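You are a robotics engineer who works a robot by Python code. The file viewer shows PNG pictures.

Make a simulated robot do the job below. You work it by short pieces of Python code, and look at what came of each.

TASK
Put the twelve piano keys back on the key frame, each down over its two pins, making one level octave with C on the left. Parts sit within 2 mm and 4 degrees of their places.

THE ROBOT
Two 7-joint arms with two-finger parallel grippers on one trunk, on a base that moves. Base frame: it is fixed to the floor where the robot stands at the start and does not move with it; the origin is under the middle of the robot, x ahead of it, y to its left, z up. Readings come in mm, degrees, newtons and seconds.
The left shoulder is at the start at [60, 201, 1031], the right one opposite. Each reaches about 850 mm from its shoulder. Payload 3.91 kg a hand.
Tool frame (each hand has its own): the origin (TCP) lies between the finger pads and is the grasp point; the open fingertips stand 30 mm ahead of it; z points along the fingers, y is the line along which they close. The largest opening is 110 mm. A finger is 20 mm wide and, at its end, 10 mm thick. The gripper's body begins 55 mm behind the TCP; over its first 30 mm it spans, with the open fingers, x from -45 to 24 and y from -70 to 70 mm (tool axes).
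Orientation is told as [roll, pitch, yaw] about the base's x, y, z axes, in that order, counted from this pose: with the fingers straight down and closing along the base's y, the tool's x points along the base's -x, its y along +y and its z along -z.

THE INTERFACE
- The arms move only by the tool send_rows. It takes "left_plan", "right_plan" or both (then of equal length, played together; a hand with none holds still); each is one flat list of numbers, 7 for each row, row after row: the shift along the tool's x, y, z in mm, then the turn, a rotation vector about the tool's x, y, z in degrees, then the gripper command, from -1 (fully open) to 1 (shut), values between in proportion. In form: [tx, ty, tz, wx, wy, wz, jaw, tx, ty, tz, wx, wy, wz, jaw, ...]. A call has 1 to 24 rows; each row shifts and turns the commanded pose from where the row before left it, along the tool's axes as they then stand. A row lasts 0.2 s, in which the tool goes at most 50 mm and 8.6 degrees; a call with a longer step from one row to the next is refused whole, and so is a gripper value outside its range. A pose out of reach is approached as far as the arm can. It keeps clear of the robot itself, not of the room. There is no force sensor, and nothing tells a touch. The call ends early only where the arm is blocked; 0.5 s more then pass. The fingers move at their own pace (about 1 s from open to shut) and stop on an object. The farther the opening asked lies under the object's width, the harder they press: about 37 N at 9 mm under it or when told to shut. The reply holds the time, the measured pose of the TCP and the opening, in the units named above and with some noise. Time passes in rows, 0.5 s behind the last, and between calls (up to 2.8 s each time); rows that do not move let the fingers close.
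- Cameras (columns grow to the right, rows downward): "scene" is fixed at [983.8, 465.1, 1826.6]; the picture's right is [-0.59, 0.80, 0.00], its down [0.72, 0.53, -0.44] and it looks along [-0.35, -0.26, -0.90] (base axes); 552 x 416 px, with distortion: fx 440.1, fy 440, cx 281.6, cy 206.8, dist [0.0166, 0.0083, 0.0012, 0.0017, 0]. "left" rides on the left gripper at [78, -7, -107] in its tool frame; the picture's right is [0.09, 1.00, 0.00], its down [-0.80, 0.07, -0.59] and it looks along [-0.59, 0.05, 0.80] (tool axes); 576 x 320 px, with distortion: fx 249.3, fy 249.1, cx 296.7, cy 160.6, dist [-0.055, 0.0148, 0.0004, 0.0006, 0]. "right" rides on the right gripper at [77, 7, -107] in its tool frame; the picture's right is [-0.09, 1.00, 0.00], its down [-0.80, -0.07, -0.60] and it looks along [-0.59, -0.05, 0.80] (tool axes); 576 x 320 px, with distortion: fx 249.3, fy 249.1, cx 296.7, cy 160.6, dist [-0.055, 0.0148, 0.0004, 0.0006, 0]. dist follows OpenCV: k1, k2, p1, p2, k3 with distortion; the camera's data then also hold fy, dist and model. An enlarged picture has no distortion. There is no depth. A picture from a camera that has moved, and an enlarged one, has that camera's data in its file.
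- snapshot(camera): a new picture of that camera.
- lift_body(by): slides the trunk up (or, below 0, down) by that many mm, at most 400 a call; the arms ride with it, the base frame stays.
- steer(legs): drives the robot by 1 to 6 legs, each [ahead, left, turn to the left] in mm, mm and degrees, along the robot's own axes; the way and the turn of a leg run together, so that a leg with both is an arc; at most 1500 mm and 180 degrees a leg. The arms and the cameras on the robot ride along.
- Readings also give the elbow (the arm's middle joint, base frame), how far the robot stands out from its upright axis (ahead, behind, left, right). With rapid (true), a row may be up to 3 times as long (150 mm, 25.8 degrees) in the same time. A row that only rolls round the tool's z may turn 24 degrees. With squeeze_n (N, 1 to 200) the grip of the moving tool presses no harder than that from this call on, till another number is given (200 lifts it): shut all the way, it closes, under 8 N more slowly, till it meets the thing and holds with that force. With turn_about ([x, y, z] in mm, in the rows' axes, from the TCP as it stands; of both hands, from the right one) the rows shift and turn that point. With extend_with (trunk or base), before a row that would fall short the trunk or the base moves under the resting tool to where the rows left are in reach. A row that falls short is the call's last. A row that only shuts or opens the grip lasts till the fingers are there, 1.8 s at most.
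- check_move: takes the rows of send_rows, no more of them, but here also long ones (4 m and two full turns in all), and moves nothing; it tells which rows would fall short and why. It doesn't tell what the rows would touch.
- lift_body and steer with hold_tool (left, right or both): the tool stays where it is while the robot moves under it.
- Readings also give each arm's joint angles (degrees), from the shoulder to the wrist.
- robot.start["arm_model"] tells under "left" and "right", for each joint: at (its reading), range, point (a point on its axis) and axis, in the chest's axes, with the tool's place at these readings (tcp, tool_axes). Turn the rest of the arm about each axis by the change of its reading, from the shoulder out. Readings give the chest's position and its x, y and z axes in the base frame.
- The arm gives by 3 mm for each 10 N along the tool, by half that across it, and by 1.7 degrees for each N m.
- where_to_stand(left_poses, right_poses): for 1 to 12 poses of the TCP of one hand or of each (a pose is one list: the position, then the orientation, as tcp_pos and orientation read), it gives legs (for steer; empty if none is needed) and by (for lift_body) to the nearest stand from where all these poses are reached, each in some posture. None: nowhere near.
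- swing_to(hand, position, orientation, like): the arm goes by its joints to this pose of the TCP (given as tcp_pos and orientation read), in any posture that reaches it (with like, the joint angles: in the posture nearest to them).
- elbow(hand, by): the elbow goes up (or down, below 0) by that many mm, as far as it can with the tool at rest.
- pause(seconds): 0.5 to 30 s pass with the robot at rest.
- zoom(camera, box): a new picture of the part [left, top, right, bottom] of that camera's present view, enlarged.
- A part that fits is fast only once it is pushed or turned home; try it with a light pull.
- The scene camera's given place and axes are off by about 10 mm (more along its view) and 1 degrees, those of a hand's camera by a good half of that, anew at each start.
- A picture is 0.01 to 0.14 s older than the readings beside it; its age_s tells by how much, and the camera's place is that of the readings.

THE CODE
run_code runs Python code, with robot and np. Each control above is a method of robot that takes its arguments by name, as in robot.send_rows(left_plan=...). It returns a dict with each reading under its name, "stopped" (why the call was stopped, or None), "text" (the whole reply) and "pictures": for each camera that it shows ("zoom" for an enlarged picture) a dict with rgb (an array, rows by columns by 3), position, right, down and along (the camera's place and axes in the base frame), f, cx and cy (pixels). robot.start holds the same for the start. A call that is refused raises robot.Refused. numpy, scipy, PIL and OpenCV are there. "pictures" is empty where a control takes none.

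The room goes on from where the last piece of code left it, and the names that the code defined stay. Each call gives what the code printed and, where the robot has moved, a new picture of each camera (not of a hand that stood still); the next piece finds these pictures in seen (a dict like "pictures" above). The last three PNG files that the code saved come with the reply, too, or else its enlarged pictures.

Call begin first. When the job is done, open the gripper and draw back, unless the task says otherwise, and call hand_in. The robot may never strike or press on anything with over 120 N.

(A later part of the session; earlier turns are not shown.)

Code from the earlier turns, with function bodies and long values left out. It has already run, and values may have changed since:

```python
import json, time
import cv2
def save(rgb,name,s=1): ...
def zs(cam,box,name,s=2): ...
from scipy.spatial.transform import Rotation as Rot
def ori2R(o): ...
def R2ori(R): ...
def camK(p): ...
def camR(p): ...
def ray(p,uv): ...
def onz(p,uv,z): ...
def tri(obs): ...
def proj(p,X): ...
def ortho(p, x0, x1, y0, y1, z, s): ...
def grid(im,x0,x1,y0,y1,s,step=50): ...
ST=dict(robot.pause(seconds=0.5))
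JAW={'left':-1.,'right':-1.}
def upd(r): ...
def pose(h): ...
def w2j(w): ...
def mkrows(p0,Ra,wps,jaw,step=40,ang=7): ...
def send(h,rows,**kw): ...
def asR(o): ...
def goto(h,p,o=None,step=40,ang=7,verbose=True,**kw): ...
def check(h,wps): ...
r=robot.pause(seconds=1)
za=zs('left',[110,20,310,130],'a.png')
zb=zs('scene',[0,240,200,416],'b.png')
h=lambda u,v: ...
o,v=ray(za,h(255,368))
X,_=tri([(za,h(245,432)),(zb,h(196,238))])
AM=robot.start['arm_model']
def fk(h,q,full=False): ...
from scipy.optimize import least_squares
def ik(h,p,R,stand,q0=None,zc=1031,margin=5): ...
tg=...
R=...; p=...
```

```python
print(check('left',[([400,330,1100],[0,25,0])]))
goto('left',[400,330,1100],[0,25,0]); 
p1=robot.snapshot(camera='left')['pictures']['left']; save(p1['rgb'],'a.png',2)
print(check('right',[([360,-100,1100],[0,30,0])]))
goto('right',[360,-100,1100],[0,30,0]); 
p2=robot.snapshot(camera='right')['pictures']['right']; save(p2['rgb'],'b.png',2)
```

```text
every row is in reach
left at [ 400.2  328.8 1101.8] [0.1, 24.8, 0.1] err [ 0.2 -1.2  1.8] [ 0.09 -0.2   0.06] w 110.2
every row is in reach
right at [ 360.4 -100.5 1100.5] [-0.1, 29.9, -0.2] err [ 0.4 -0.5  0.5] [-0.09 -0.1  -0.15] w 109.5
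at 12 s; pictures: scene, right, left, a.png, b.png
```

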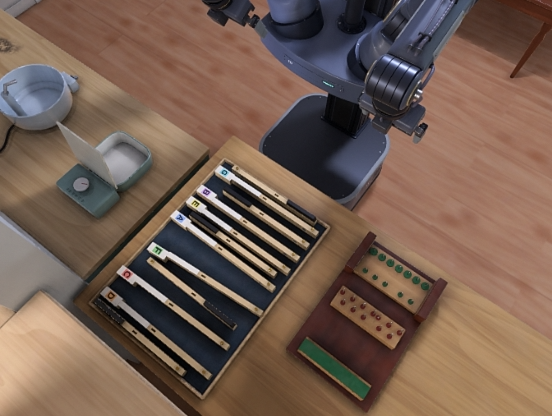

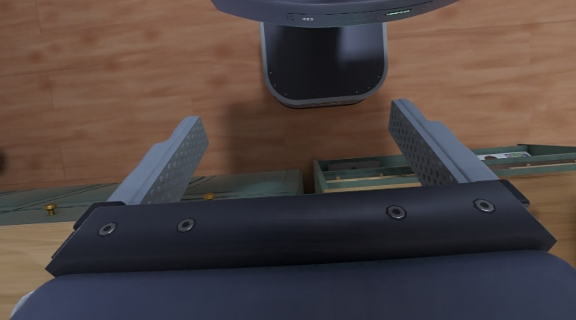

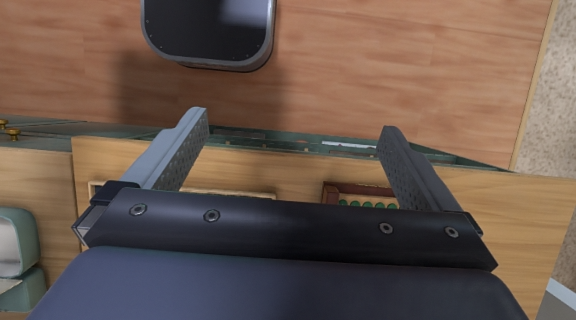

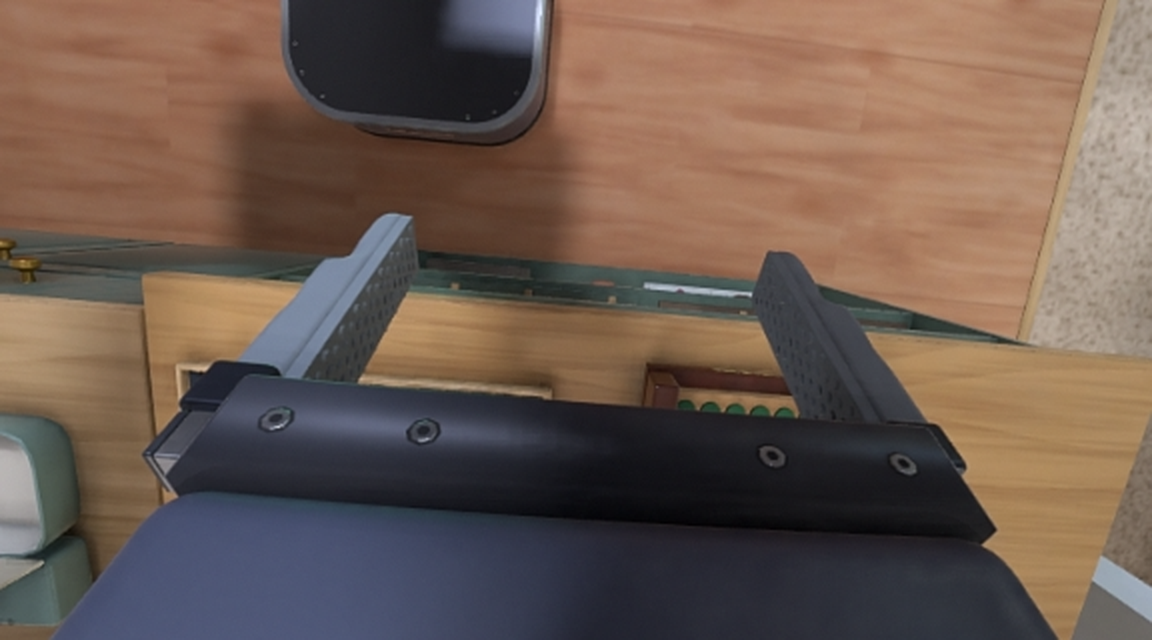

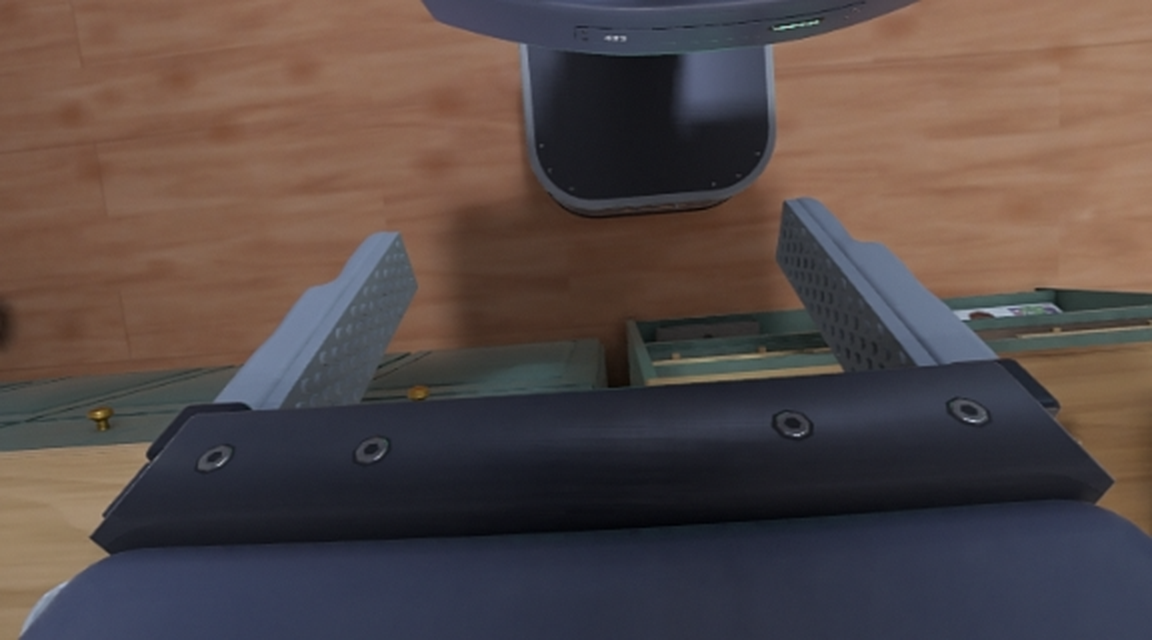

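```python
for a,b in [((468,117),(714,184)),((322,95),(572,189)),((295,44),(541,146)),((517,93),(757,153))]:
    print(tri([(p1,h(*a)),(p2,h(*b))]))
Z=tri([(p1,h(468,117)),(p2,h(714,184))])[0][2]
for uv in [(420,130),(283,30),(552,10),(530,110),(300,90)]: print('L',onz(p1,h(*uv),Z))
for uv in [(640,209),(524,80),(776,100),(755,178),(545,185)]: print('R',onz(p2,h(*uv),Z))
print('shelf foot',onz(p1,h(600,262),0),onz(p2,h(700,317),0),onz(p2,h(500,345),0))
print('table edge',onz(p1,h(144,274),772),onz(p1,h(600,310),772),onz(p1,h(1100,352),772))
print('chest', tri([(p2,h(795,24)),(seen['scene'],(329,85))]),tri([(p2,h(615,38)),(seen['scene'],(291,62))]))
```

```text
(array([206.13, 107.03, 231.17]), [np.float64(2.3165240081214047), np.float64(2.3165240081213443)])
(array([ 188.65, -170.5 ,  227.27]), [np.float64(5.5484438137157195), np.float64(5.5484438137156795)])
(array([  97.64, -226.39,  215.35]), [np.float64(4.8643872954811975), np.float64(4.864387295481149)])
(array([152.78, 195.83, 222.23]), [np.float64(1.409956080629571), np.float64(1.409956080629456)])
L [234.17  17.26 231.17]
L [  74.25 -239.8   231.17]
L [  2.27 252.68 231.17]
L [181.92 223.18 231.17]
L [ 177.6  -209.86  231.17]
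R [244.91 -40.25 231.17]
R [ -22.67 -246.91  231.17]
R [ 58.83 234.76 231.17]
R [203.25 186.71 231.17]
R [ 182.34 -223.35  231.17]
shelf foot [477.82 392.04   0.  ] [494.96 101.23   0.  ] [ 528.65 -402.84    0.  ]
table edge [455.34 -71.52 772.  ] [459.01 352.07 772.  ] [464.7  872.68 772.  ]
chest (array([183.13,  50.98, 831.03]), [np.float64(6.626476798650092), np.float64(6.626476798650118)]) (array([183.51, -85.85, 837.85]), [np.float64(6.171626049138183), np.float64(6.171626049138178)])
at 12 s; pictures: none, as the robot has not moved
```

```python
goto('left',[360,330,1100],[0,0,0]); goto('right',[360,-200,1100],[0,0,0])
r=upd(robot.steer(legs=[[195,60,0]])); print(r['text'])
```

```text
left at [ 360.1  329.  1099.4] [0.1, 0.2, 0.1] err [ 0.1 -1.  -0.6] [0.1 0.2 0.1] w 110.2
right at [ 358.5 -200.5 1098. ] [0.3, -0.2, 0.1] err [-1.5 -0.5 -2. ] [ 0.3 -0.2  0.1] w 109.5
STOPPED: stopped in leg 1: the robot was blocked; the commanded pose is now the measured one
time_s: 17.9
left_tcp_pos: [542.8, 385.4, 1100.6]
left_orientation: [0.1, 0.3, 0.2]
left_gripper_width: 110.2
left_joint angles: [3.8, -1.5, -1.0, 98.2, -20.3, 82.3, -2.2]
left_elbow: [231.2, 374.1, 1347.8]
right_tcp_pos: [541.9, -144.3, 1097.3]
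right_orientation: [0.3, -0.1, 0.1]
right_gripper_width: 109.5
right_joint angles: [-22.9, 1.7, -5.7, 103.5, -19.0, 81.2, 21.2]
right_elbow: [251.5, -258.2, 1350.6]
trunk travel left (down, up): [-475.0, 115.0]
robot x, y, heading: [183.3, 57.2, 0.2]
stands out: [407.0, 287.0, 399.0, 384.0]
chest position: [184.6, 56.0, 1030.8]
chest axes: [[1.0, 0.0017, -0.0013], [-0.0017, 1.0, 0.0001], [0.0013, -0.0001, 1.0]]
stopped in leg 1: the robot was blocked; the commanded pose is now the measured one
at 18 s; pictures: scene, right, left
```

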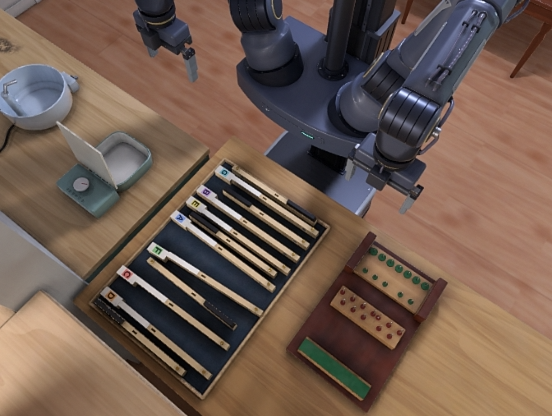

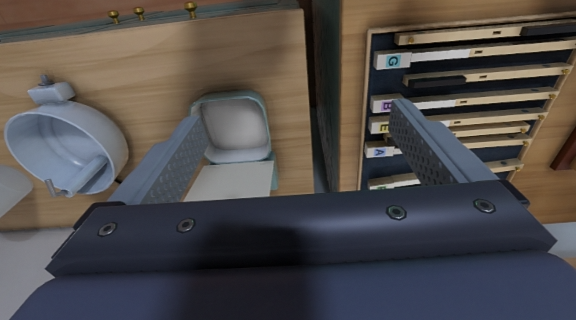

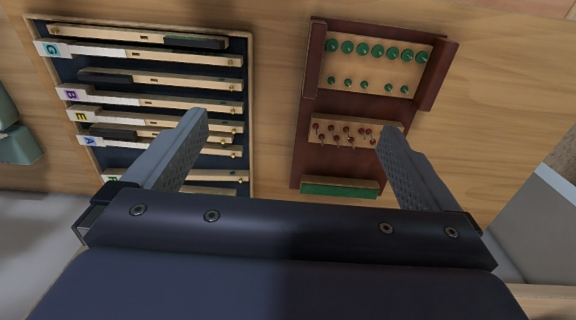

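```python
a=robot.start['pictures']['scene']['rgb'].astype(np.float32).mean(2);b=seen['scene']['rgb'].astype(np.float32).mean(2)
for n,(x0,y0,x1,y1) in dict(frame=(290,250,450,410),tray=(90,200,280,400),cab=(0,60,160,230)).items():
    print(n,cv2.phaseCorrelate(a[y0:y1,x0:x1],b[y0:y1,x0:x1]))
def camintool(h,p):
    t,R=pose(h); return R.T@(np.array(p['position'])-t), Rot.from_matrix(R.T@camR(p)).as_rotvec(degrees=True)
upd(robot.pause(seconds=.5))
print(camintool('left',robot.snapshot(camera='left')['pictures']['left']))
goto('left',[660,490,1000],[0,0,0])
goto('left',[660,490,930],[0,0,0])
r=robot.snapshot(camera='left');p=r['pictures']['left'];print(r.keys(),r['text'])
print(camintool('left',p))
z=zs('left',[200,0,400,111],'a.png')
print({a:b for a,b in z.items() if a!='rgb'})
```

```text
frame ((0.02225232464301996, -0.011993346200114274), 0.9177191284298897)
tray ((0.012346575478758837, 0.012319079100080899), 0.9650070663293203)
cab ((-0.07161478658751719, 0.012265220236727714), 0.7750509840912289)
(array([  76.07,   -5.45, -105.71]), array([-29.39, -26.97,  81.92]))
left at [ 657.6  491.6 1000.5] [0.1, 0.2, 0.2] err [-2.4  1.6  0.5] [0.1 0.2 0.2] w 110.2
left at [661.1 489.5 929.7] [-0.2, -0.3, -0.4] err [ 1.1 -0.5 -0.3] [-0.2 -0.3 -0.4] w 110.2
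dict_keys(['stopped', 'text', 'taken', 'pictures']) taken
(array([  75.8 ,   -6.8 , -106.18]), array([-29.57, -26.91,  81.76]))
{'position': array([ 584.7,  483.6, 1035.5]), 'right': array([-0.08,  1.  , -0.  ]), 'down': array([0.8 , 0.07, 0.6 ]), 'along': array([ 0.6 ,  0.05, -0.8 ]), 'f': 689.1, 'cx': 278.8, 'cy': 457.5, 'age_s': 0.032}
at 21 s; pictures: scene, left, a.png
```

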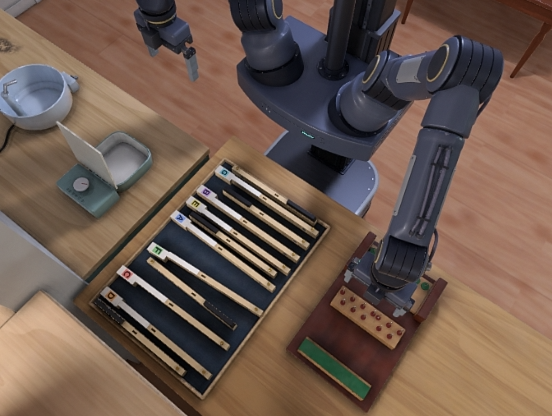

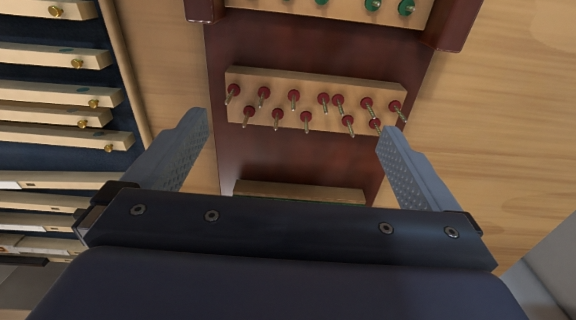

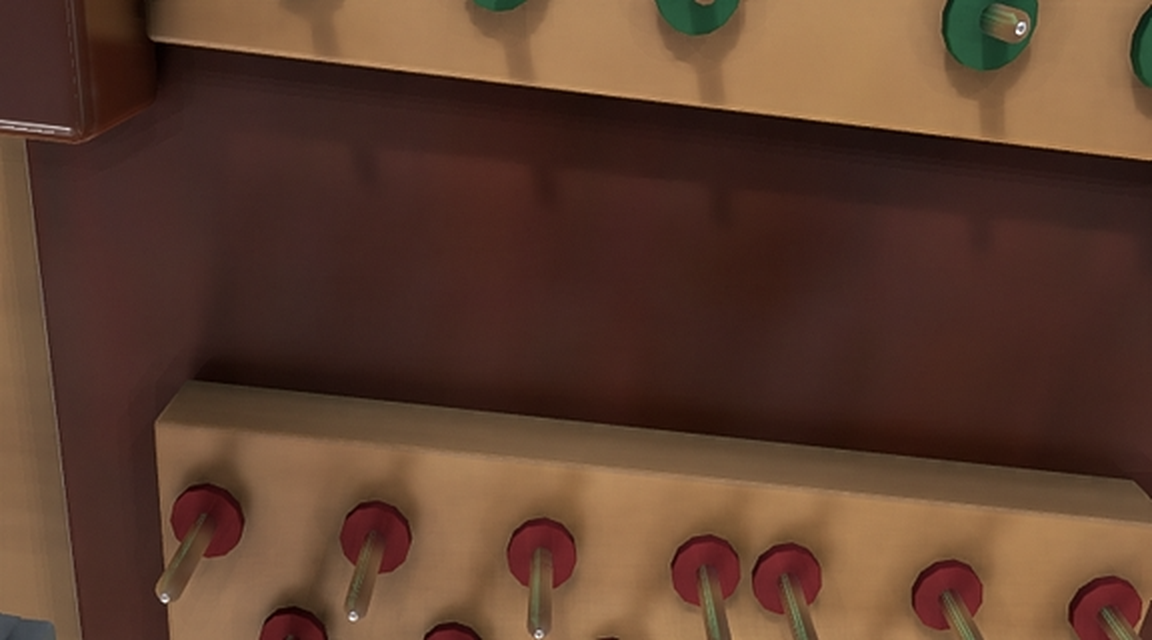

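```python
np.set_printoptions(precision=3,suppress=True,linewidth=160)
for i in range(4):
    upd(robot.pause(seconds=.5)); p=robot.snapshot(camera='left')['pictures']['left']
    print(pose('left')[0],ST['left_orientation'],p['position'],p['along'],*camintool('left',p))
for pos,o in [([660,490,960],[0,0,0]),([620,490,960],[0,0,0]),([620,420,960],[0,0,0]),([620,420,960],[0,0,45]),([660,300,960],[0,0,90]),([660,300,960],[0,20,0])]:
    goto('left',pos,o)
    for i in range(2):
        upd(robot.pause(seconds=.5)); p=robot.snapshot(camera='left')['pictures']['left']
        a,B=fk('left',ST['left_joint angles']); Rc=np.array(ST['chest axes']).T; a=Rc@a+ST['chest position']
        print('   ',pose('left')[0],ST['left_orientation'],*camintool('left',p),'fk-read',a-pose('left')[0])
```

```text
[661.2 489.4 930.1] [0.1, -0.4, -0.4] [ 584.7  483.6 1035.9] [ 0.598  0.048 -0.8  ] [  75.717   -6.148 -106.342] [-29.306 -27.088  81.696]
[661.3 489.4 930.2] [0.1, -0.4, -0.4] [ 584.7  483.6 1036. ] [ 0.598  0.048 -0.8  ] [  75.817   -6.149 -106.343] [-29.314 -27.096  81.699]
[661.3 489.4 930.2] [0.1, -0.4, -0.4] [ 584.7  483.6 1035.9] [ 0.598  0.047 -0.8  ] [  75.818   -6.149 -106.243] [-29.309 -27.095  81.701]
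[661.3 489.4 930.2] [0.1, -0.4, -0.4] [ 584.7  483.6 1035.9] [ 0.598  0.047 -0.8  ] [  75.818   -6.149 -106.243] [-29.305 -27.093  81.699]
left at [659.8 492.  960.9] [-0.4, 0.1, 0.0] err [-0.2  2.   0.9] [-0.4  0.1  0. ] w 110.2
    [659.6 492.  960.7] [-0.4, 0.1, 0.1] [  73.196   -7.707 -105.121] [-29.524 -27.072  81.978] fk-read [ 1.65  -2.157  1.245]
    [659.6 492.  960.7] [-0.4, 0.1, 0.1] [  73.196   -7.707 -105.121] [-29.524 -27.072  81.978] fk-read [ 1.65  -2.157  1.245]
left at [623.7 486.3 959.3] [0.4, -0.2, 0.1] err [ 3.7 -3.7 -0.7] [ 0.4   -0.2    0.101] w 110.2
    [624.1 486.5 959.3] [0.3, 0.0, 0.1] [  76.312   -6.514 -105.636] [-29.519 -26.858  81.909] fk-read [-0.555 -1.181  1.644]
    [624.2 486.5 959.2] [0.3, 0.0, 0.1] [  76.312   -6.513 -105.736] [-29.513 -26.852  81.911] fk-read [-0.655 -1.181  1.744]
left at [618.8 421.5 959.1] [-0.3, 0.2, 0.1] err [-1.2  1.5 -0.9] [-0.3    0.2    0.101] w 110.2
    [618.9 421.  959.5] [-0.3, 0.2, 0.1] [  75.887   -6.233 -107.905] [-29.517 -27.105  81.843] fk-read [-0.265 -1.065  2.731]
    [618.9 421.1 959.5] [-0.3, 0.2, 0.1] [  75.887   -6.233 -107.905] [-29.525 -27.104  81.842] fk-read [-0.558 -0.557  2.575]
left at [619.3 419.8 960.5] [0.1, -0.1, 44.7] err [-0.7 -0.2  0.5] [ 0.141 -0.    -0.3  ] w 110.2
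    [619.3 419.6 960.5] [0.1, -0.1, 44.6] [  75.064   -7.904 -107.645] [-29.324 -26.921  81.62 ] fk-read [-0.433 -0.645  1.849]
    [619.3 419.7 960.5] [0.1, -0.1, 44.6] [  75.064   -7.904 -107.645] [-29.326 -26.931  81.618] fk-read [-0.433 -0.745  1.849]
left at [661.3 300.2 962. ] [-0.2, 0.0, 90.2] err [1.3 0.2 2. ] [ 0.  -0.2  0.2] w 110.2
    [660.5 300.8 962.1] [-0.1, 0.0, 90.1] [  77.514   -8.052 -107.086] [-29.408 -26.931  81.737] fk-read [-0.937 -0.999  0.717]
    [660.5 300.8 962.2] [-0.1, 0.0, 90.1] [  77.414   -7.952 -107.086] [-29.393 -26.937  81.757] fk-read [-0.937 -0.999  0.617]
left at [659.5 300.1 957.5] [0.1, 20.2, 0.2] err [-0.5  0.1 -2.5] [0.094 0.2   0.166] w 110.2
    [659.5 300.1 957.7] [0.1, 19.8, 0.2] [  75.25    -6.393 -106.518] [-29.289 -26.813  81.87 ] fk-read [ 0.256 -1.068  1.097]
    [659.5 300.1 957.7] [0.1, 19.8, 0.3] [  75.26    -6.332 -106.514] [-29.306 -26.824  81.936] fk-read [ 0.256 -1.068  1.097]
at 39 s; pictures: scene, left
```

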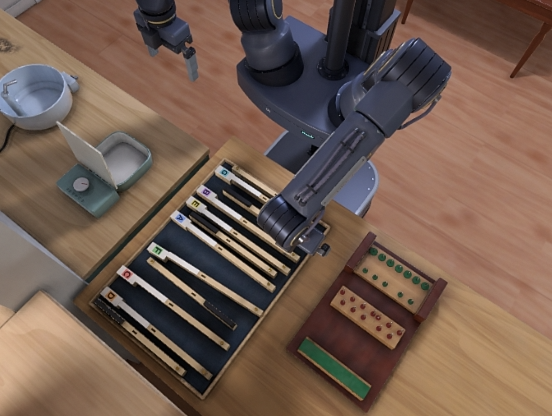

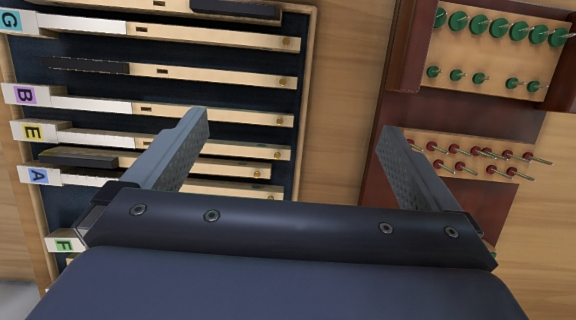

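```python
CMD={h_:list(pose(h_)) for h_ in ('left','right')}
def apply(h,rows):
    p,R=CMD[h]
    for row in rows:
        p=p+R@np.array(row[:3]);R=R@Rot.from_rotvec(row[3:6],degrees=True).as_matrix()
    CMD[h]=[p,R]
def send(h,rows,**kw):
    r=None
    for i in range(0,len(rows),24):
        r=upd(robot.send_rows(**{h+'_plan':[float(x) for row in rows[i:i+24] for x in row]},**kw))
        if r.get('stopped'):
            CMD[h]=list(pose(h)); print(r['text'].split('\n')[-1]); break
        apply(h,rows[i:i+24])
    return r
def goto(h,p,o=None,step=40,ang=7,verbose=True,**kw):
    p0,Ra=CMD[h]; R1=Ra if o is None else asR(o)
    r=send(h,mkrows(p0,Ra,[(p,R1)],JAW[h],step,ang),**kw)
    p1,Rb=pose(h)
    if verbose: print(h,'at',p1,ST[h+'_orientation'],'err',(p1-np.asarray(p)).round(1),np.degrees(Rot.from_matrix(Rb@R1.T).as_rotvec()).round(2),'w',ST[h+'_gripper_width'])
    return r
def snap(c): return robot.snapshot(camera=c)['pictures'][c]
for pos,o in [([660,490,960],[0,0,0]),([620,490,960],[0,0,0]),([620,420,960],[0,0,0]),([620,421,960],[0,0,0]),([620,422,960],[0,0,0]),([620,422,950],[0,0,0]),([660,490,960],[0,0,0]),([620,420,960],[0,0,45]),([660,300,960],[0,0,90]),([660,300,960],[0,20,0])]:
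    goto('left',pos,o,verbose=False)
    upd(robot.pause(seconds=.5)); p=snap('left');t,R=CMD['left']
    a,B=fk('left',ST['left_joint angles']); Rc=np.array(ST['chest axes']).T; a=Rc@a+ST['chest position'];B=Rc@B
    print(pos,o,'read-cmd',(pose('left')[0]-t).round(1),'cam in cmd',(R.T@(p['position']-t)).round(1),Rot.from_matrix(R.T@camR(p)).as_rotvec(degrees=True).round(2),'cam in fk',(B.T@(p['position']-a)).round(1),Rot.from_matrix(B.T@camR(p)).as_rotvec(degrees=True).round(2), ST['chest position'])
```

```text
[660, 490, 960] [0, 0, 0] read-cmd [ 1.6  1.2 -0. ] cam in cmd [  72.4   -2.3 -106. ] [-29.2  -26.94  82.19] cam in fk [  74.5   -3.9 -104.9] [-29.28 -26.88  81.87] [184.7, 56.3, 1030.8]
[620, 490, 960] [0, 0, 0] read-cmd [ 1.5  0.5 -1.5] cam in cmd [  73.5   -5.2 -105.3] [-29.22 -26.98  82.05] cam in fk [  74.6   -5.4 -104.9] [-29.37 -26.96  81.69] [184.5, 56.3, 1030.8]
[620, 420, 960] [0, 0, 0] read-cmd [0.1 1.6 0. ] cam in cmd [  74.7   -5.5 -108.7] [-29.17 -26.91  82.17] cam in fk [  74.9   -6.7 -106.7] [-29.32 -26.97  81.9 ] [184.5, 56.2, 1030.8]
[620, 421, 960] [0, 0, 0] read-cmd [0.1 0.9 0.8] cam in cmd [  75.1   -4.2 -107.5] [-29.2  -26.88  82.18] cam in fk [  75.7   -5.4 -104.9] [-29.34 -26.87  81.94] [184.5, 56.2, 1030.8]
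[620, 422, 960] [0, 0, 0] read-cmd [-0.4  0.7  0.2] cam in cmd [  75.1   -5.  -106.6] [-29.14 -26.8   82.14] cam in fk [  75.1   -5.2 -103.8] [-29.29 -26.75  81.81] [184.5, 56.2, 1030.8]
[620, 422, 950] [0, 0, 0] read-cmd [1.8 0.  0.8] cam in cmd [  74.8   -5.5 -107.9] [-29.12 -26.82  82.08] cam in fk [  75.2   -5.2 -105.8] [-29.3  -26.85  81.83] [184.5, 56.2, 1030.8]
[660, 490, 960] [0, 0, 0] read-cmd [-0.1 -0.4  1.1] cam in cmd [  75.3   -6.2 -106.9] [-29.23 -26.83  82.11] cam in fk [  75.6   -6.1 -104.7] [-29.43 -26.9   81.74] [184.6, 56.4, 1030.6]
[620, 420, 960] [0, 0, 45] read-cmd [ 0.5 -1.5 -0.3] cam in cmd [  74.9   -7.8 -107.7] [-29.41 -26.65  81.96] cam in fk [  74.    -7.3 -106.2] [-29.46 -26.97  81.83] [184.5, 56.2, 1030.6]
[660, 300, 960] [0, 0, 90] read-cmd [ 0.3 -0.5  1. ] cam in cmd [  77.    -8.6 -106.8] [-29.61 -26.75  82.12] cam in fk [  75.2   -9.5 -105.5] [-29.52 -26.89  81.85] [184.7, 55.9, 1030.6]
[660, 300, 960] [0, 20, 0] read-cmd [ 0.  -1.9  0.6] cam in cmd [  75.5   -6.1 -107.9] [-29.52 -26.72  82.02] cam in fk [  74.8   -4.7 -106.1] [-29.47 -26.78  81.79] [184.9, 55.9, 1031.3]
at 56 s; pictures: scene
```

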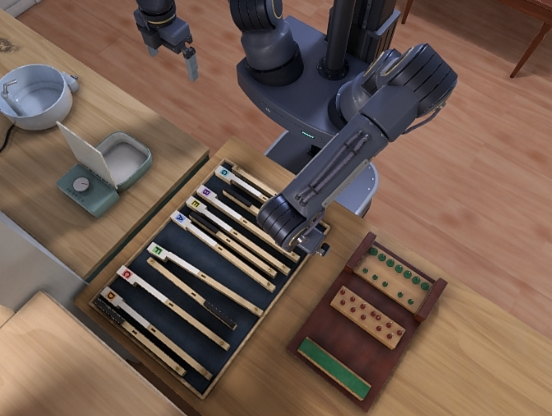

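```python
import pickle
def hires(cam,box=(0,0,576,213),s=3):
    W,H=(552,416) if cam=='scene' else (576,320)
    bw,bh=W/s,H/s
    nx=max(1,int(np.ceil((box[2]-box[0]-bw)/(bw*.93)-1e-6))+1);ny=max(1,int(np.ceil((box[3]-box[1]-bh)/(bh*.88)-1e-6))+1)
    xs=np.linspace(box[0],max(box[0],box[2]-bw),nx);ys=np.linspace(box[1],max(box[1],box[3]-bh),ny)
    T=[robot.zoom(camera=cam,box=[float(x),float(y),float(min(W,x+bw)),float(min(H,y+bh))])['pictures']['zoom'] for y in ys for x in xs]
    if len(T)==1: out=dict(T[0])
    else:
        f=float(np.median([t['f'] for t in T]))
        ext=np.array([[(0-t['cx'])/t['f'],(0-t['cy'])/t['f'],(t['rgb'].shape[1]-1-t['cx'])/t['f'],(t['rgb'].shape[0]-1-t['cy'])/t['f']] for t in T])
        x0,y0=ext[:,0].min(),ext[:,1].min();x1,y1=ext[:,2].max(),ext[:,3].max()
        w,hh=int((x1-x0)*f)+1,int((y1-y0)*f)+1;cx,cy=-x0*f,-y0*f
        acc=np.zeros((hh,w,3),np.float32);wt=np.zeros((hh,w),np.float32)
        for t in T:
            k=f/t['f'];M=np.array([[k,0,cx-k*t['cx']],[0,k,cy-k*t['cy']]])
            th,tw=t['rgb'].shape[:2]
            m=np.minimum(np.minimum(np.arange(tw),np.arange(tw)[::-1])[None,:],np.minimum(np.arange(th),np.arange(th)[::-1])[:,None]).astype(np.float32)
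            m=np.clip(m-1,0,30)
            mm=cv2.warpAffine(m,M,(w,hh));acc+=cv2.warpAffine(t['rgb'].astype(np.float32),M,(w,hh),flags=cv2.INTER_CUBIC,borderMode=cv2.BORDER_REPLICATE)*mm[...,None];wt+=mm
        out=dict(T[0]);out.update(rgb=np.clip(acc/np.maximum(wt,1e-6)[...,None],0,255).astype(np.uint8),f=f,cx=cx,cy=cy)
    out['cam']=cam
    if cam!='scene': out['cmd']=[CMD[cam][0].copy(),CMD[cam][1].copy()];out['read']=pose(cam);out['q']=list(ST[cam+'_joint angles'])
    return out
goto('left',[610,490,920],[0,0,0]);upd(robot.pause(seconds=.5))
t0=time.time();V=[hires('left')];print(time.time()-t0,V[0]['rgb'].shape,V[0]['f'])
save(V[0]['rgb'],'a.png')
```

```text
left at [608.7 486.9 920.1] [-0.1, 0.3, -0.3] err [-1.3 -3.1  0.1] [-0.1  0.3 -0.3] w 110.2
8.664256572723389 (637, 1711, 3) 701.75
at 59 s; pictures: scene, left, a.png
```

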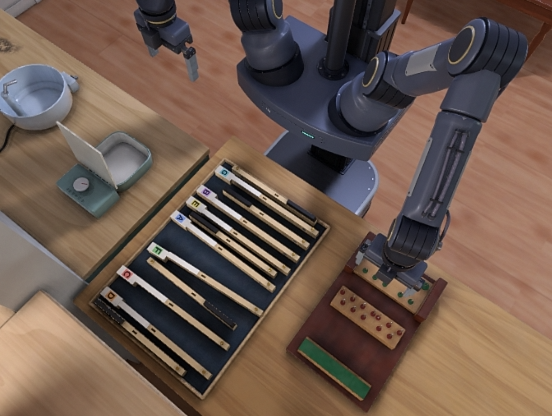

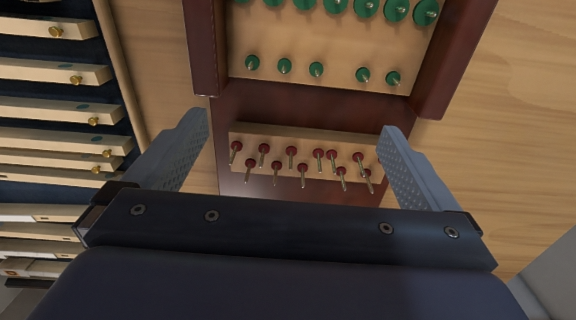

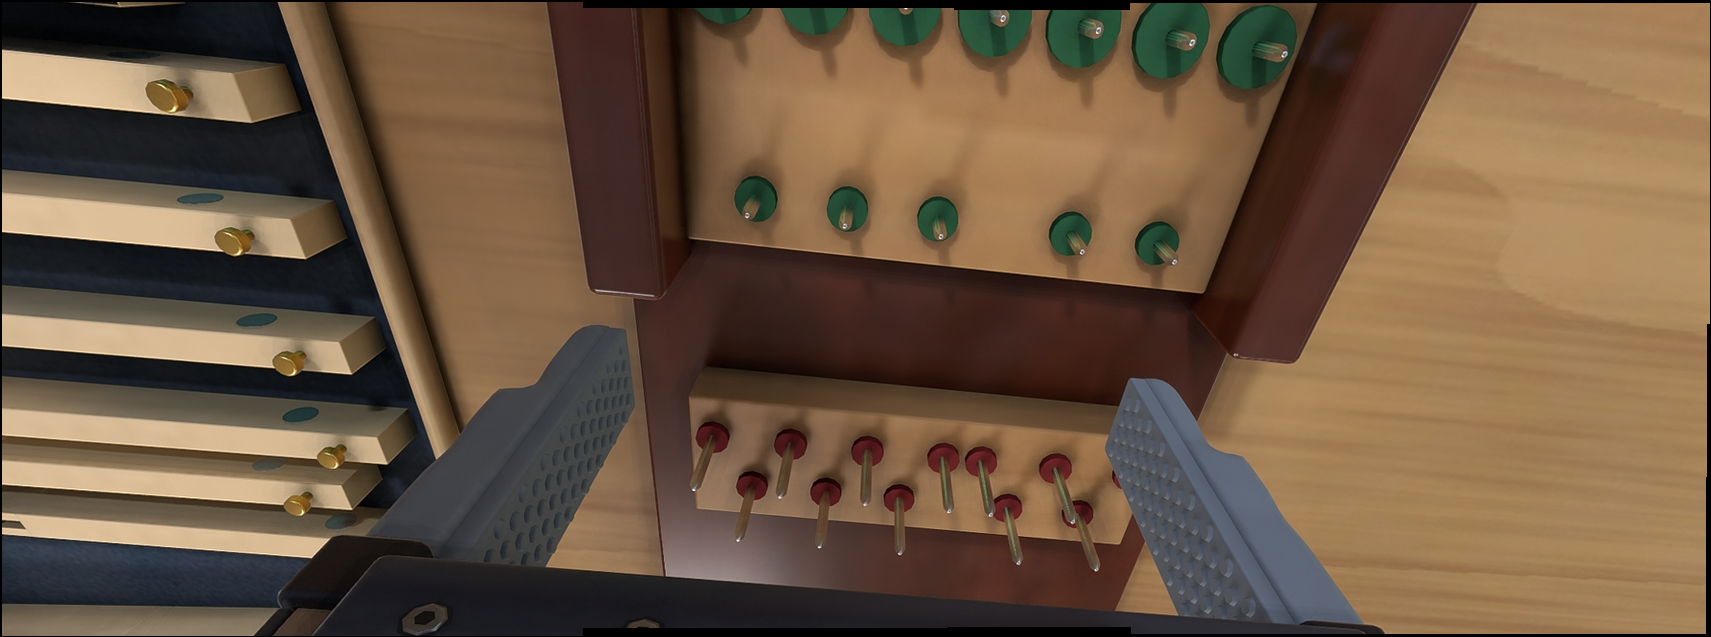

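```python
views=[([580,490,940],[0,0,0]),([640,490,950],[0,25,0]),([700,490,910],[0,30,0]),([610,500,920],[0,30,0]),([680,490,900],[0,0,0]),([630,470,950],[0,0,50]),([625,470,950],[0,0,90]),([630,520,950],[0,0,-45]),([625,510,950],[0,0,-85]),([620,450,940],[20,15,0]),([620,530,940],[-20,15,0]),([760,490,930],[0,0,0])]
print(check('left',[views[0]]))
for pos,o in views:
    r=goto('left',pos,o);upd(robot.pause(seconds=.5))
    V.append(hires('left',(100,0,470,205)))
    if r.get('stopped'):break
def sheet(ims,cols,w):
    ims=[cv2.resize(np.asarray(i),(w,int(i.shape[0]*w/i.shape[1])),interpolation=cv2.INTER_AREA) for i in ims]
    H=max(i.shape[0] for i in ims);rows=(len(ims)+cols-1)//cols
    out=np.zeros((rows*H,cols*w,3),np.uint8)
    for k,i in enumerate(ims): out[(k//cols)*H:(k//cols)*H+i.shape[0],(k%cols)*w:(k%cols+1)*w]=i
    return out
save(sheet([v['rgb'] for v in V[1:]],3,520),'a.png')
pickle.dump(V,open('V.pkl','wb'))
```

```text
every row is in reach
left at [579.3 488.2 939.8] [-0.1, 0.3, -0.3] err [-0.7 -1.8 -0.2] [-0.1  0.3 -0.3] w 110.2
left at [640.5 490.4 949.6] [-0.1, 25.7, -0.1] err [ 0.5  0.4 -0.4] [-0.09  0.7  -0.06] w 110.2
left at [699.7 489.1 910.8] [-0.1, 30.3, -0.1] err [-0.3 -0.9  0.8] [-0.09  0.3  -0.05] w 110.2
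left at [611.  500.3 919.4] [0.0, 30.2, -0.1] err [ 1.   0.3 -0.6] [ 0.   0.2 -0.1] w 110.2
left at [680.6 491.  900.1] [-0.1, 0.3, -0.2] err [0.6 1.  0.1] [-0.1  0.3 -0.2] w 110.2
left at [630.9 470.5 950. ] [-0.2, 0.1, 50.1] err [0.9 0.5 0. ] [-0.21 -0.09  0.1 ] w 110.2
left at [626.7 469.6 949.4] [0.3, 0.3, 89.7] err [ 1.7 -0.4 -0.6] [-0.3  0.3 -0.3] w 110.2
left at [632.9 519.6 949.3] [-0.1, 0.2, -45.3] err [ 2.9 -0.4 -0.7] [ 0.07  0.21 -0.3 ] w 110.2
left at [626.3 509.3 949.8] [-0.2, -0.2, -85.5] err [ 1.3 -0.7 -0.2] [-0.22  0.18 -0.5 ] w 110.2
left at [621.4 449.2 940.8] [19.6, 15.2, -0.4] err [ 1.4 -0.8  0.8] [-0.39  0.2  -0.3 ] w 110.2
left at [619.7 529.3 940.8] [-20.3, 15.0, -0.3] err [-0.3 -0.7  0.8] [-0.29  0.   -0.22] w 110.2
left at [761.4 487.6 930.8] [-0.1, 0.1, -0.2] err [ 1.4 -2.4  0.8] [-0.1  0.1 -0.2] w 110.2
at 86 s; pictures: scene, left, a.png
```

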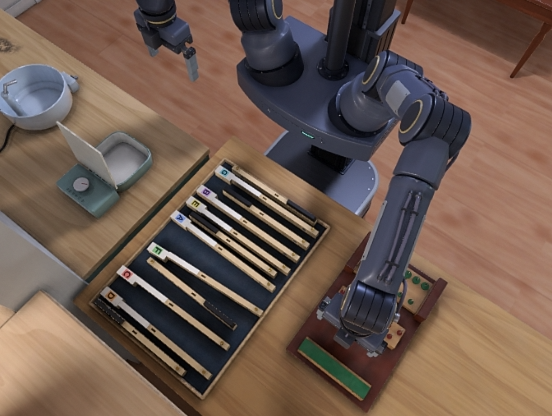

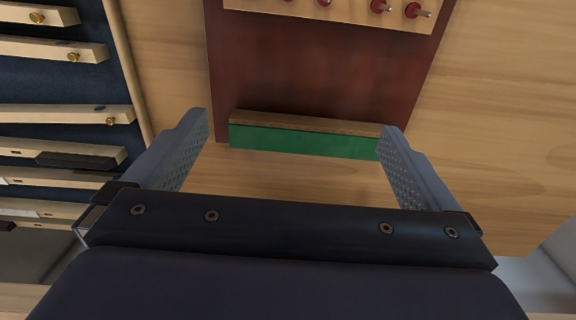

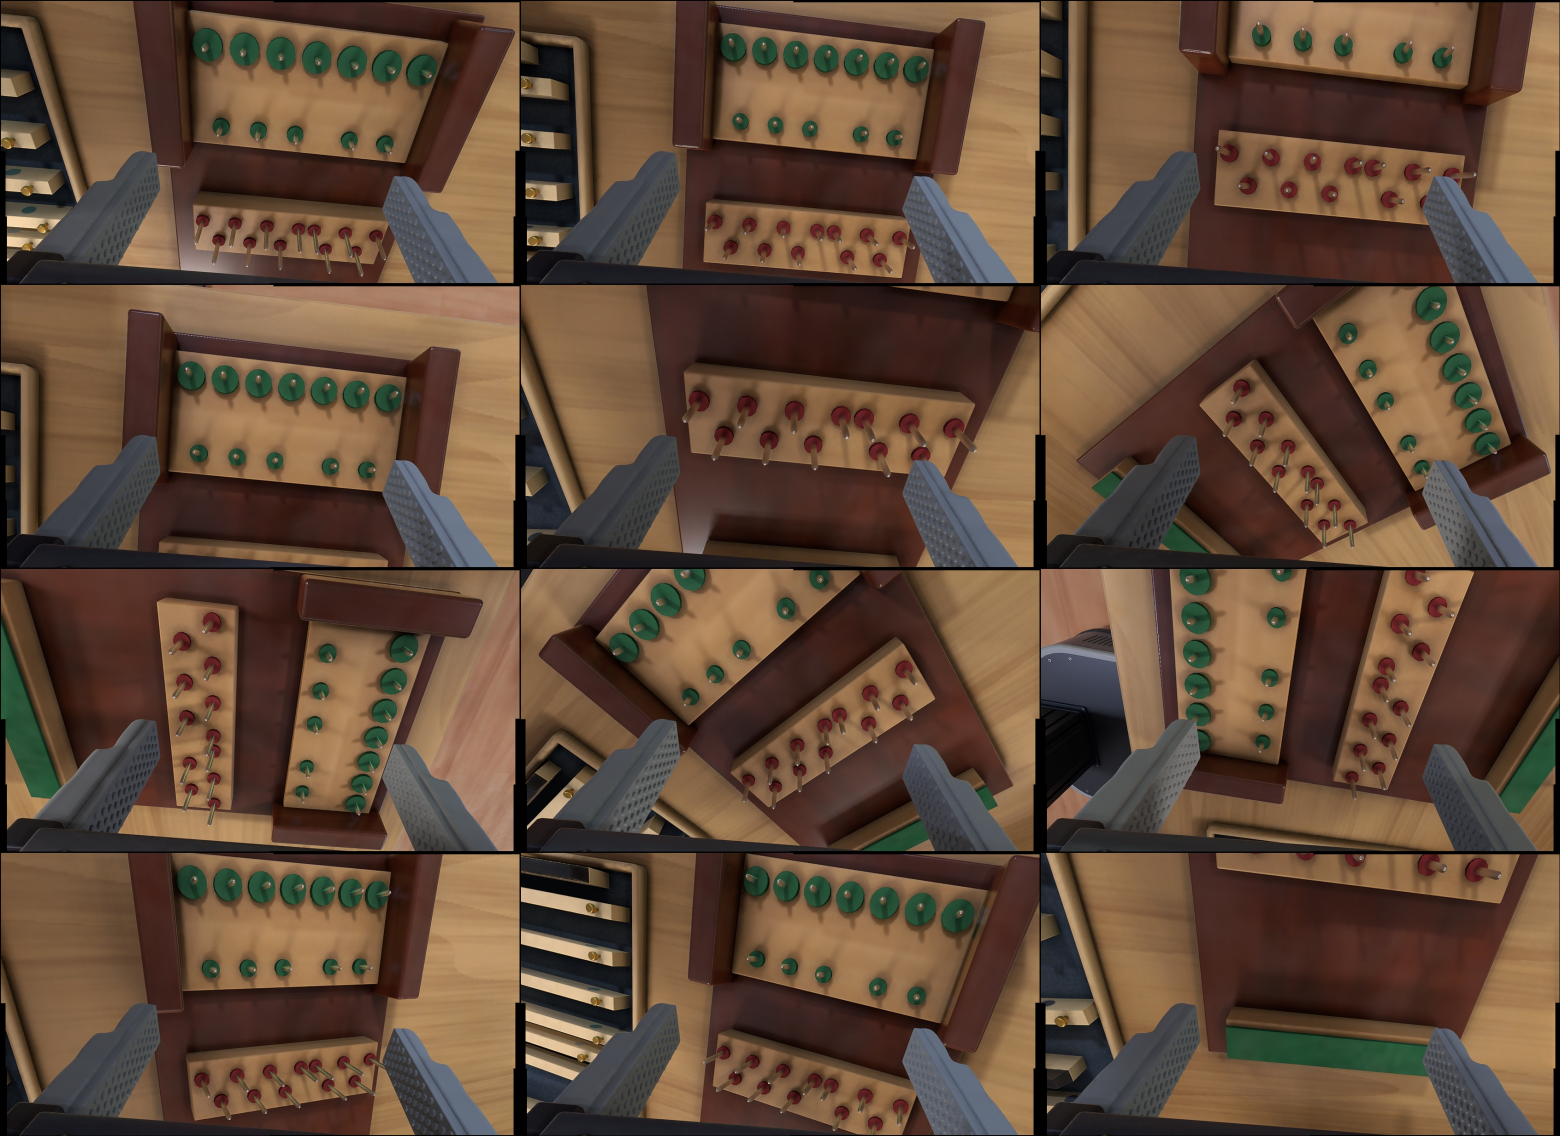

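```python
def feltmap(rgb,col):
    I=cv2.GaussianBlur(rgb.astype(np.float32),(0,0),0.8)+4
    R_,G_,B_=I[...,0],I[...,1],I[...,2]
    return np.log(G_/R_) if col=='g' else np.log(R_/G_)
def blobs(v,col):
    m=feltmap(v['rgb'],col)
    if col=='g': mk=m>0.3
    else: mk=(m>0.85)&(v['rgb'][...,0]>60)
    mk=cv2.morphologyEx(mk.astype(np.uint8),cv2.MORPH_OPEN,np.ones((3,3)))
    mk=cv2.morphologyEx(mk,cv2.MORPH_CLOSE,np.ones((5,5)))
    cs,_=cv2.findContours(mk,cv2.RETR_EXTERNAL,cv2.CHAIN_APPROX_NONE);out=[]
    for c in cs:
        hl=cv2.convexHull(c);A=cv2.contourArea(hl)
        if A<250 or A>9000: continue
        if 4*np.pi*A/cv2.arcLength(hl,True)**2<0.88: continue
        if c[:,0,1].min()<12: continue
        M=cv2.moments(hl);out.append((M['m10']/M['m00'],M['m01']/M['m00'],A))
    return np.array(out).reshape(-1,3)
v=V[1];im=v['rgb'].copy()
for col in 'gr':
    b=blobs(v,col);print(col,len(b))
    for x in b: cv2.circle(im,(int(x[0]),int(x[1])),3,(255,255,0),-1); print(x,onz(v,x[:2],795 if col=='g' else 800))
save(np.vstack([im,np.repeat((np.clip(feltmap(v['rgb'],'r'),0,1.5)*170).astype(np.uint8)[...,None],3,2)]),'a.png')
```

```text
g 12
[834.159 312.199 929.   ] [599.969 575.704 795.   ]
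[756.97  304.117 926.   ] [599.328 546.777 795.   ]
[639.664 291.652 937.   ] [598.304 503.556 795.   ]
[560.086 283.307 947.   ] [597.662 474.748 795.   ]
[479.466 274.728 965.   ] [596.975 445.968 795.   ]
[ 914.117  151.945 3308.5  ] [544.369 586.445 795.   ]
[ 839.136  143.093 3301.5  ] [543.857 561.59  795.   ]
[ 763.329  134.16  3306.5  ] [543.351 536.793 795.   ]
[ 686.511  125.083 3327.5  ] [542.839 511.996 795.   ]
[ 608.648  115.792 3371.   ] [542.301 487.195 795.   ]
[ 529.962  106.476 3439.5  ] [541.784 462.471 795.   ]
[ 449.63    96.852 3624.   ] [541.233 437.574 795.   ]
r 11
[705.821 542.96  362.   ] [710.103 546.371 800.   ]
[607.59  534.841 358.   ] [709.148 501.903 800.   ]
[541.066 529.09  356.5  ] [708.365 472.211 800.   ]
[474.084 523.326 363.   ] [707.602 442.674 800.   ]
[816.098 513.163 429.5  ] [689.097 591.354 800.   ]
[749.055 507.214 454.   ] [688.363 561.567 800.   ]
[681.634 501.228 453.   ] [687.631 531.975 800.   ]
[647.563 498.292 452.   ] [687.312 517.163 800.   ]
[578.832 493.134 423.5  ] [687.081 487.576 800.   ]
[509.119 486.877 422.5  ] [686.307 457.873 800.   ]
[439.023 480.98  437.5  ] [685.746 428.369 800.   ]
at 86 s; pictures: a.png
```

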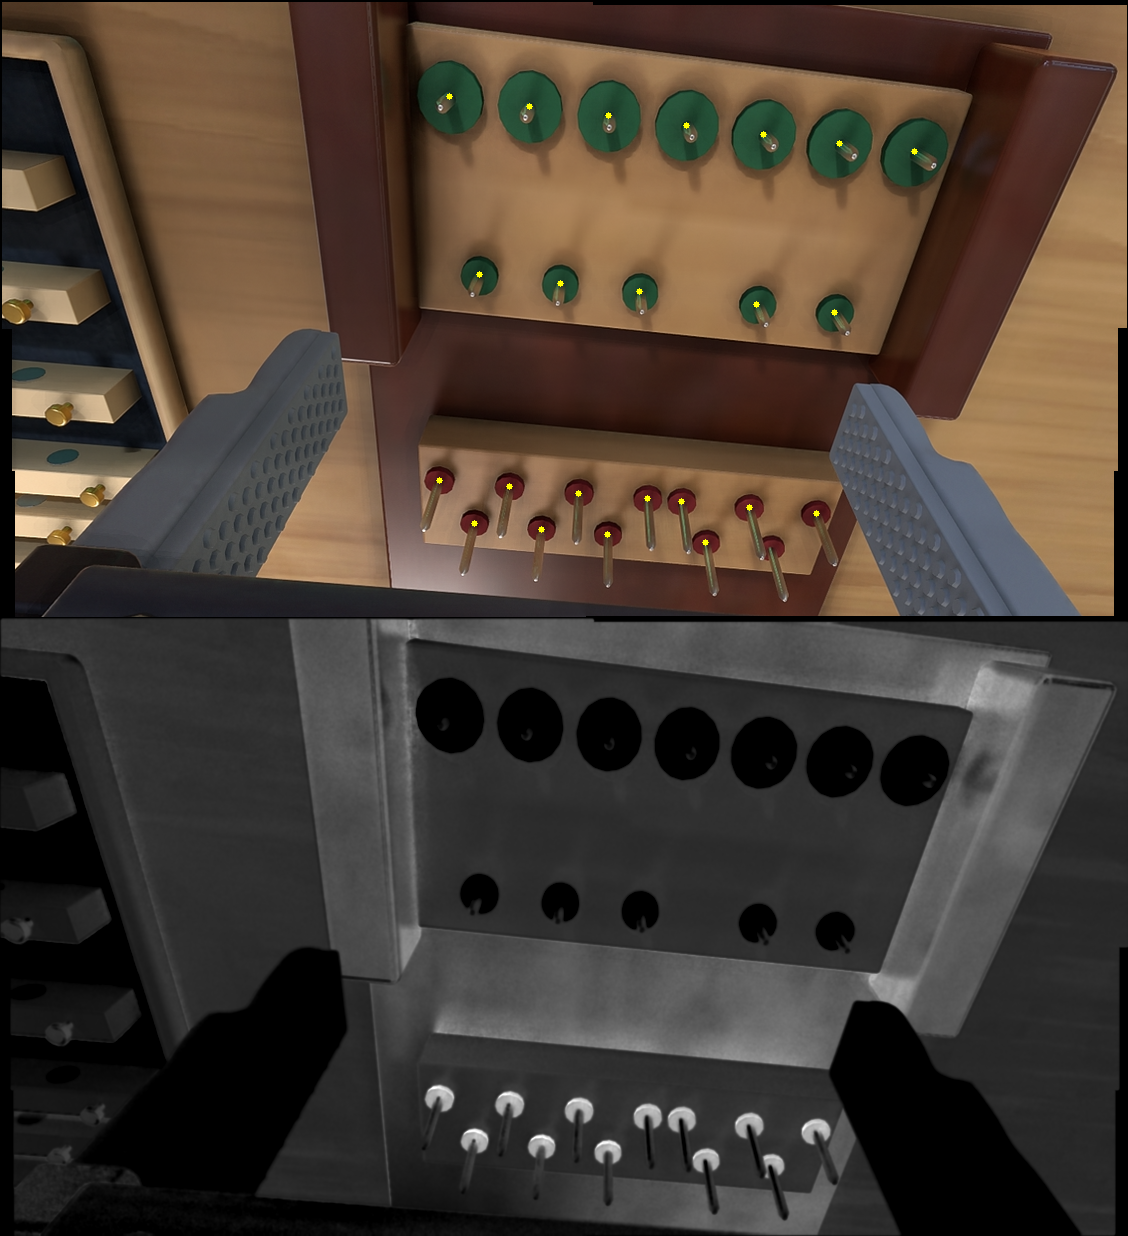

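```python
NAMES=['C','C#','D','D#','E','F','F#','G','G#','A','A#','B']
WH=[n for n in NAMES if '#' not in n];BK=[n for n in NAMES if '#' in n]
v=V[1]
g=np.array([onz(v,x[:2],804) for x in blobs(v,'g')]);r_=np.array([onz(v,x[:2],812) for x in blobs(v,'r')])
X0={}
for n,x in zip(BK,g[:5]):X0['f'+n]=x
for n,x in zip(WH,g[5:]):X0['f'+n]=x
for n,x in zip(BK[1:],r_[:4]):X0['b'+n]=x
X0['bC#']=2*X0['bD#']-X0['bD#']+(r_[2]-r_[3])
for n,x in zip(WH,r_[4:]):X0['b'+n]=x
KEYS=list(X0);XA=np.array([X0[k] for k in KEYS])
OBS=[]
for i,v in enumerate(V):
    det=[(c,x[:2]) for c in 'gr' for x in blobs(v,c)]
    if len(det)<4: print(i,'few');continue
    Pw=np.array([onz(v,uv,804 if c=='g' else 812)[:2] for c,uv in det]);isg=np.array([c=='g' for c,_ in det]);kg=np.array([k[0]=='f' for k in KEYS])
    best=None
    for dx in range(-16,17,2):
        for dy in range(-16,17,2):
            D=np.linalg.norm(Pw[:,None]+[dx,dy]-XA[None,:,:2],axis=2)+1e3*(isg[:,None]!=kg[None])
            sc=np.minimum(D.min(1),7).sum()
            if best is None or sc<best[0]:best=(sc,dx,dy,D)
    D=best[3];n=0
    for j,(c,uv) in enumerate(det):
        if D[j].min()<7: OBS.append((i,int(D[j].argmin()),uv));n+=1
    print(i,len(det),n,best[1:3],round(best[0]/len(det),1))
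def T_of(p,R):
    T=np.eye(4);T[:3,:3]=R;T[:3,3]=p;return T
def expT(x): return T_of(x[:3],Rot.from_rotvec(x[3:6],degrees=True).as_matrix())
def logT(T): return np.r_[T[:3,3],Rot.from_matrix(T[:3,:3]).as_rotvec(degrees=True)]
def projT(v,Tc,X):
    Xc=(np.asarray(X,float)-Tc[:3,3])@Tc[:3,:3]
    return np.stack([v['f']*Xc[...,0]/Xc[...,2]+v['cx'],v['f']*Xc[...,1]/Xc[...,2]+v['cy']],-1)
HE0=np.array([75.3,-6.3,-106.6,-29.4,-26.9,81.85])
used=sorted(set(o[0] for o in OBS))
def unpack(x): return expT(x[:6]),x[6:78].reshape(24,3),x[78:].reshape(-1,6)
def res(x):
    H,X,D=unpack(x);out=[]
    Tc={i:T_of(*V[i]['cmd'])@expT(D[k])@H for k,i in enumerate(used)}
    for i,j,uv in OBS: out.append((projT(V[i],Tc[i],X[j])-uv)/0.4)
    return np.r_[np.concatenate(out),(D/[.8,.8,.8,.25,.25,.25]).ravel()]
s=least_squares(res,np.r_[HE0,XA.ravel(),np.zeros(6*len(used))],loss='soft_l1')
H,X,D=unpack(s.x);print('HE',s.x[:6]);print(D.round(2));print('rms px',np.sqrt(np.mean((s.fun[:2*len(OBS)]*.4)**2)))
for k,x in zip(KEYS,X):print(k,x.round(2))
```

```text
0 11 11 (0, 0) 0.5
1 23 23 (0, 0) 0.0
2 24 24 (4, 0) 1.3
3 15 15 (6, 0) 1.4
4 12 12 (4, 0) 1.2
5 7 7 (2, 0) 0.9
6 21 21 (0, -4) 0.9
7 23 23 (4, -4) 0.9
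8 17 17 (4, 2) 1.1
9 18 18 (4, 2) 1.3
10 24 24 (2, -2) 1.2
11 21 21 (2, 2) 0.9
12 few
HE [  79.362   -6.241 -109.75   -29.423  -26.939   81.204]
[[ 1.81 -2.16  0.96  0.11  0.14  0.08]
 [ 2.32 -1.67  0.78  0.05  0.08  0.04]
 [ 1.4   0.89  0.02 -0.12  0.05 -0.14]
 [ 1.12 -0.22 -1.24  0.04 -0.34 -0.1 ]
 [-1.02  0.56 -0.18 -0.14 -0.02 -0.21]
 [ 0.05  0.79 -0.03 -0.   -0.09 -0.11]
 [-0.72  0.13  0.07  0.13 -0.04 -0.13]
 [-0.51 -0.1   0.31 -0.24  0.16  0.17]
 [-0.79  0.65  0.14 -0.15  0.16  0.02]
 [-0.38  0.1  -0.03  0.24 -0.14  0.13]
 [-0.52 -0.36 -0.35  0.12 -0.02  0.2 ]
 [ 0.07 -0.26 -0.56 -0.06 -0.02  0.05]]
rms px 0.20813568039978456
fC# [590.79 572.28 809.59]
fD# [590.57 544.73 809.6 ]
fF# [590.22 503.5  809.51]
fG# [590.   475.97 809.41]
fA# [589.78 448.48 809.48]
fC [537.54 581.65 809.55]
fD [537.37 558.   809.54]
fE [537.2  534.39 809.57]
fF [537.03 510.8  809.57]
fG [536.83 487.2  809.53]
fA [536.65 463.62 809.47]
fB [536.48 439.86 809.49]
bD# [690.82 543.94 821.04]
bF# [690.52 502.65 821.03]
bG# [690.3  475.16 821.03]
bA# [690.11 447.67 821.02]
bC# [690.94 571.46 821.03]
bC [670.9  585.41 820.88]
bD [670.78 557.9  820.71]
bE [670.56 530.37 820.63]
bF [670.48 516.58 820.69]
bG [670.31 489.07 820.9 ]
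bA [670.11 461.58 820.8 ]
bB [670.04 434.06 820.74]
at 86 s; pictures: none, as the robot has not moved
```

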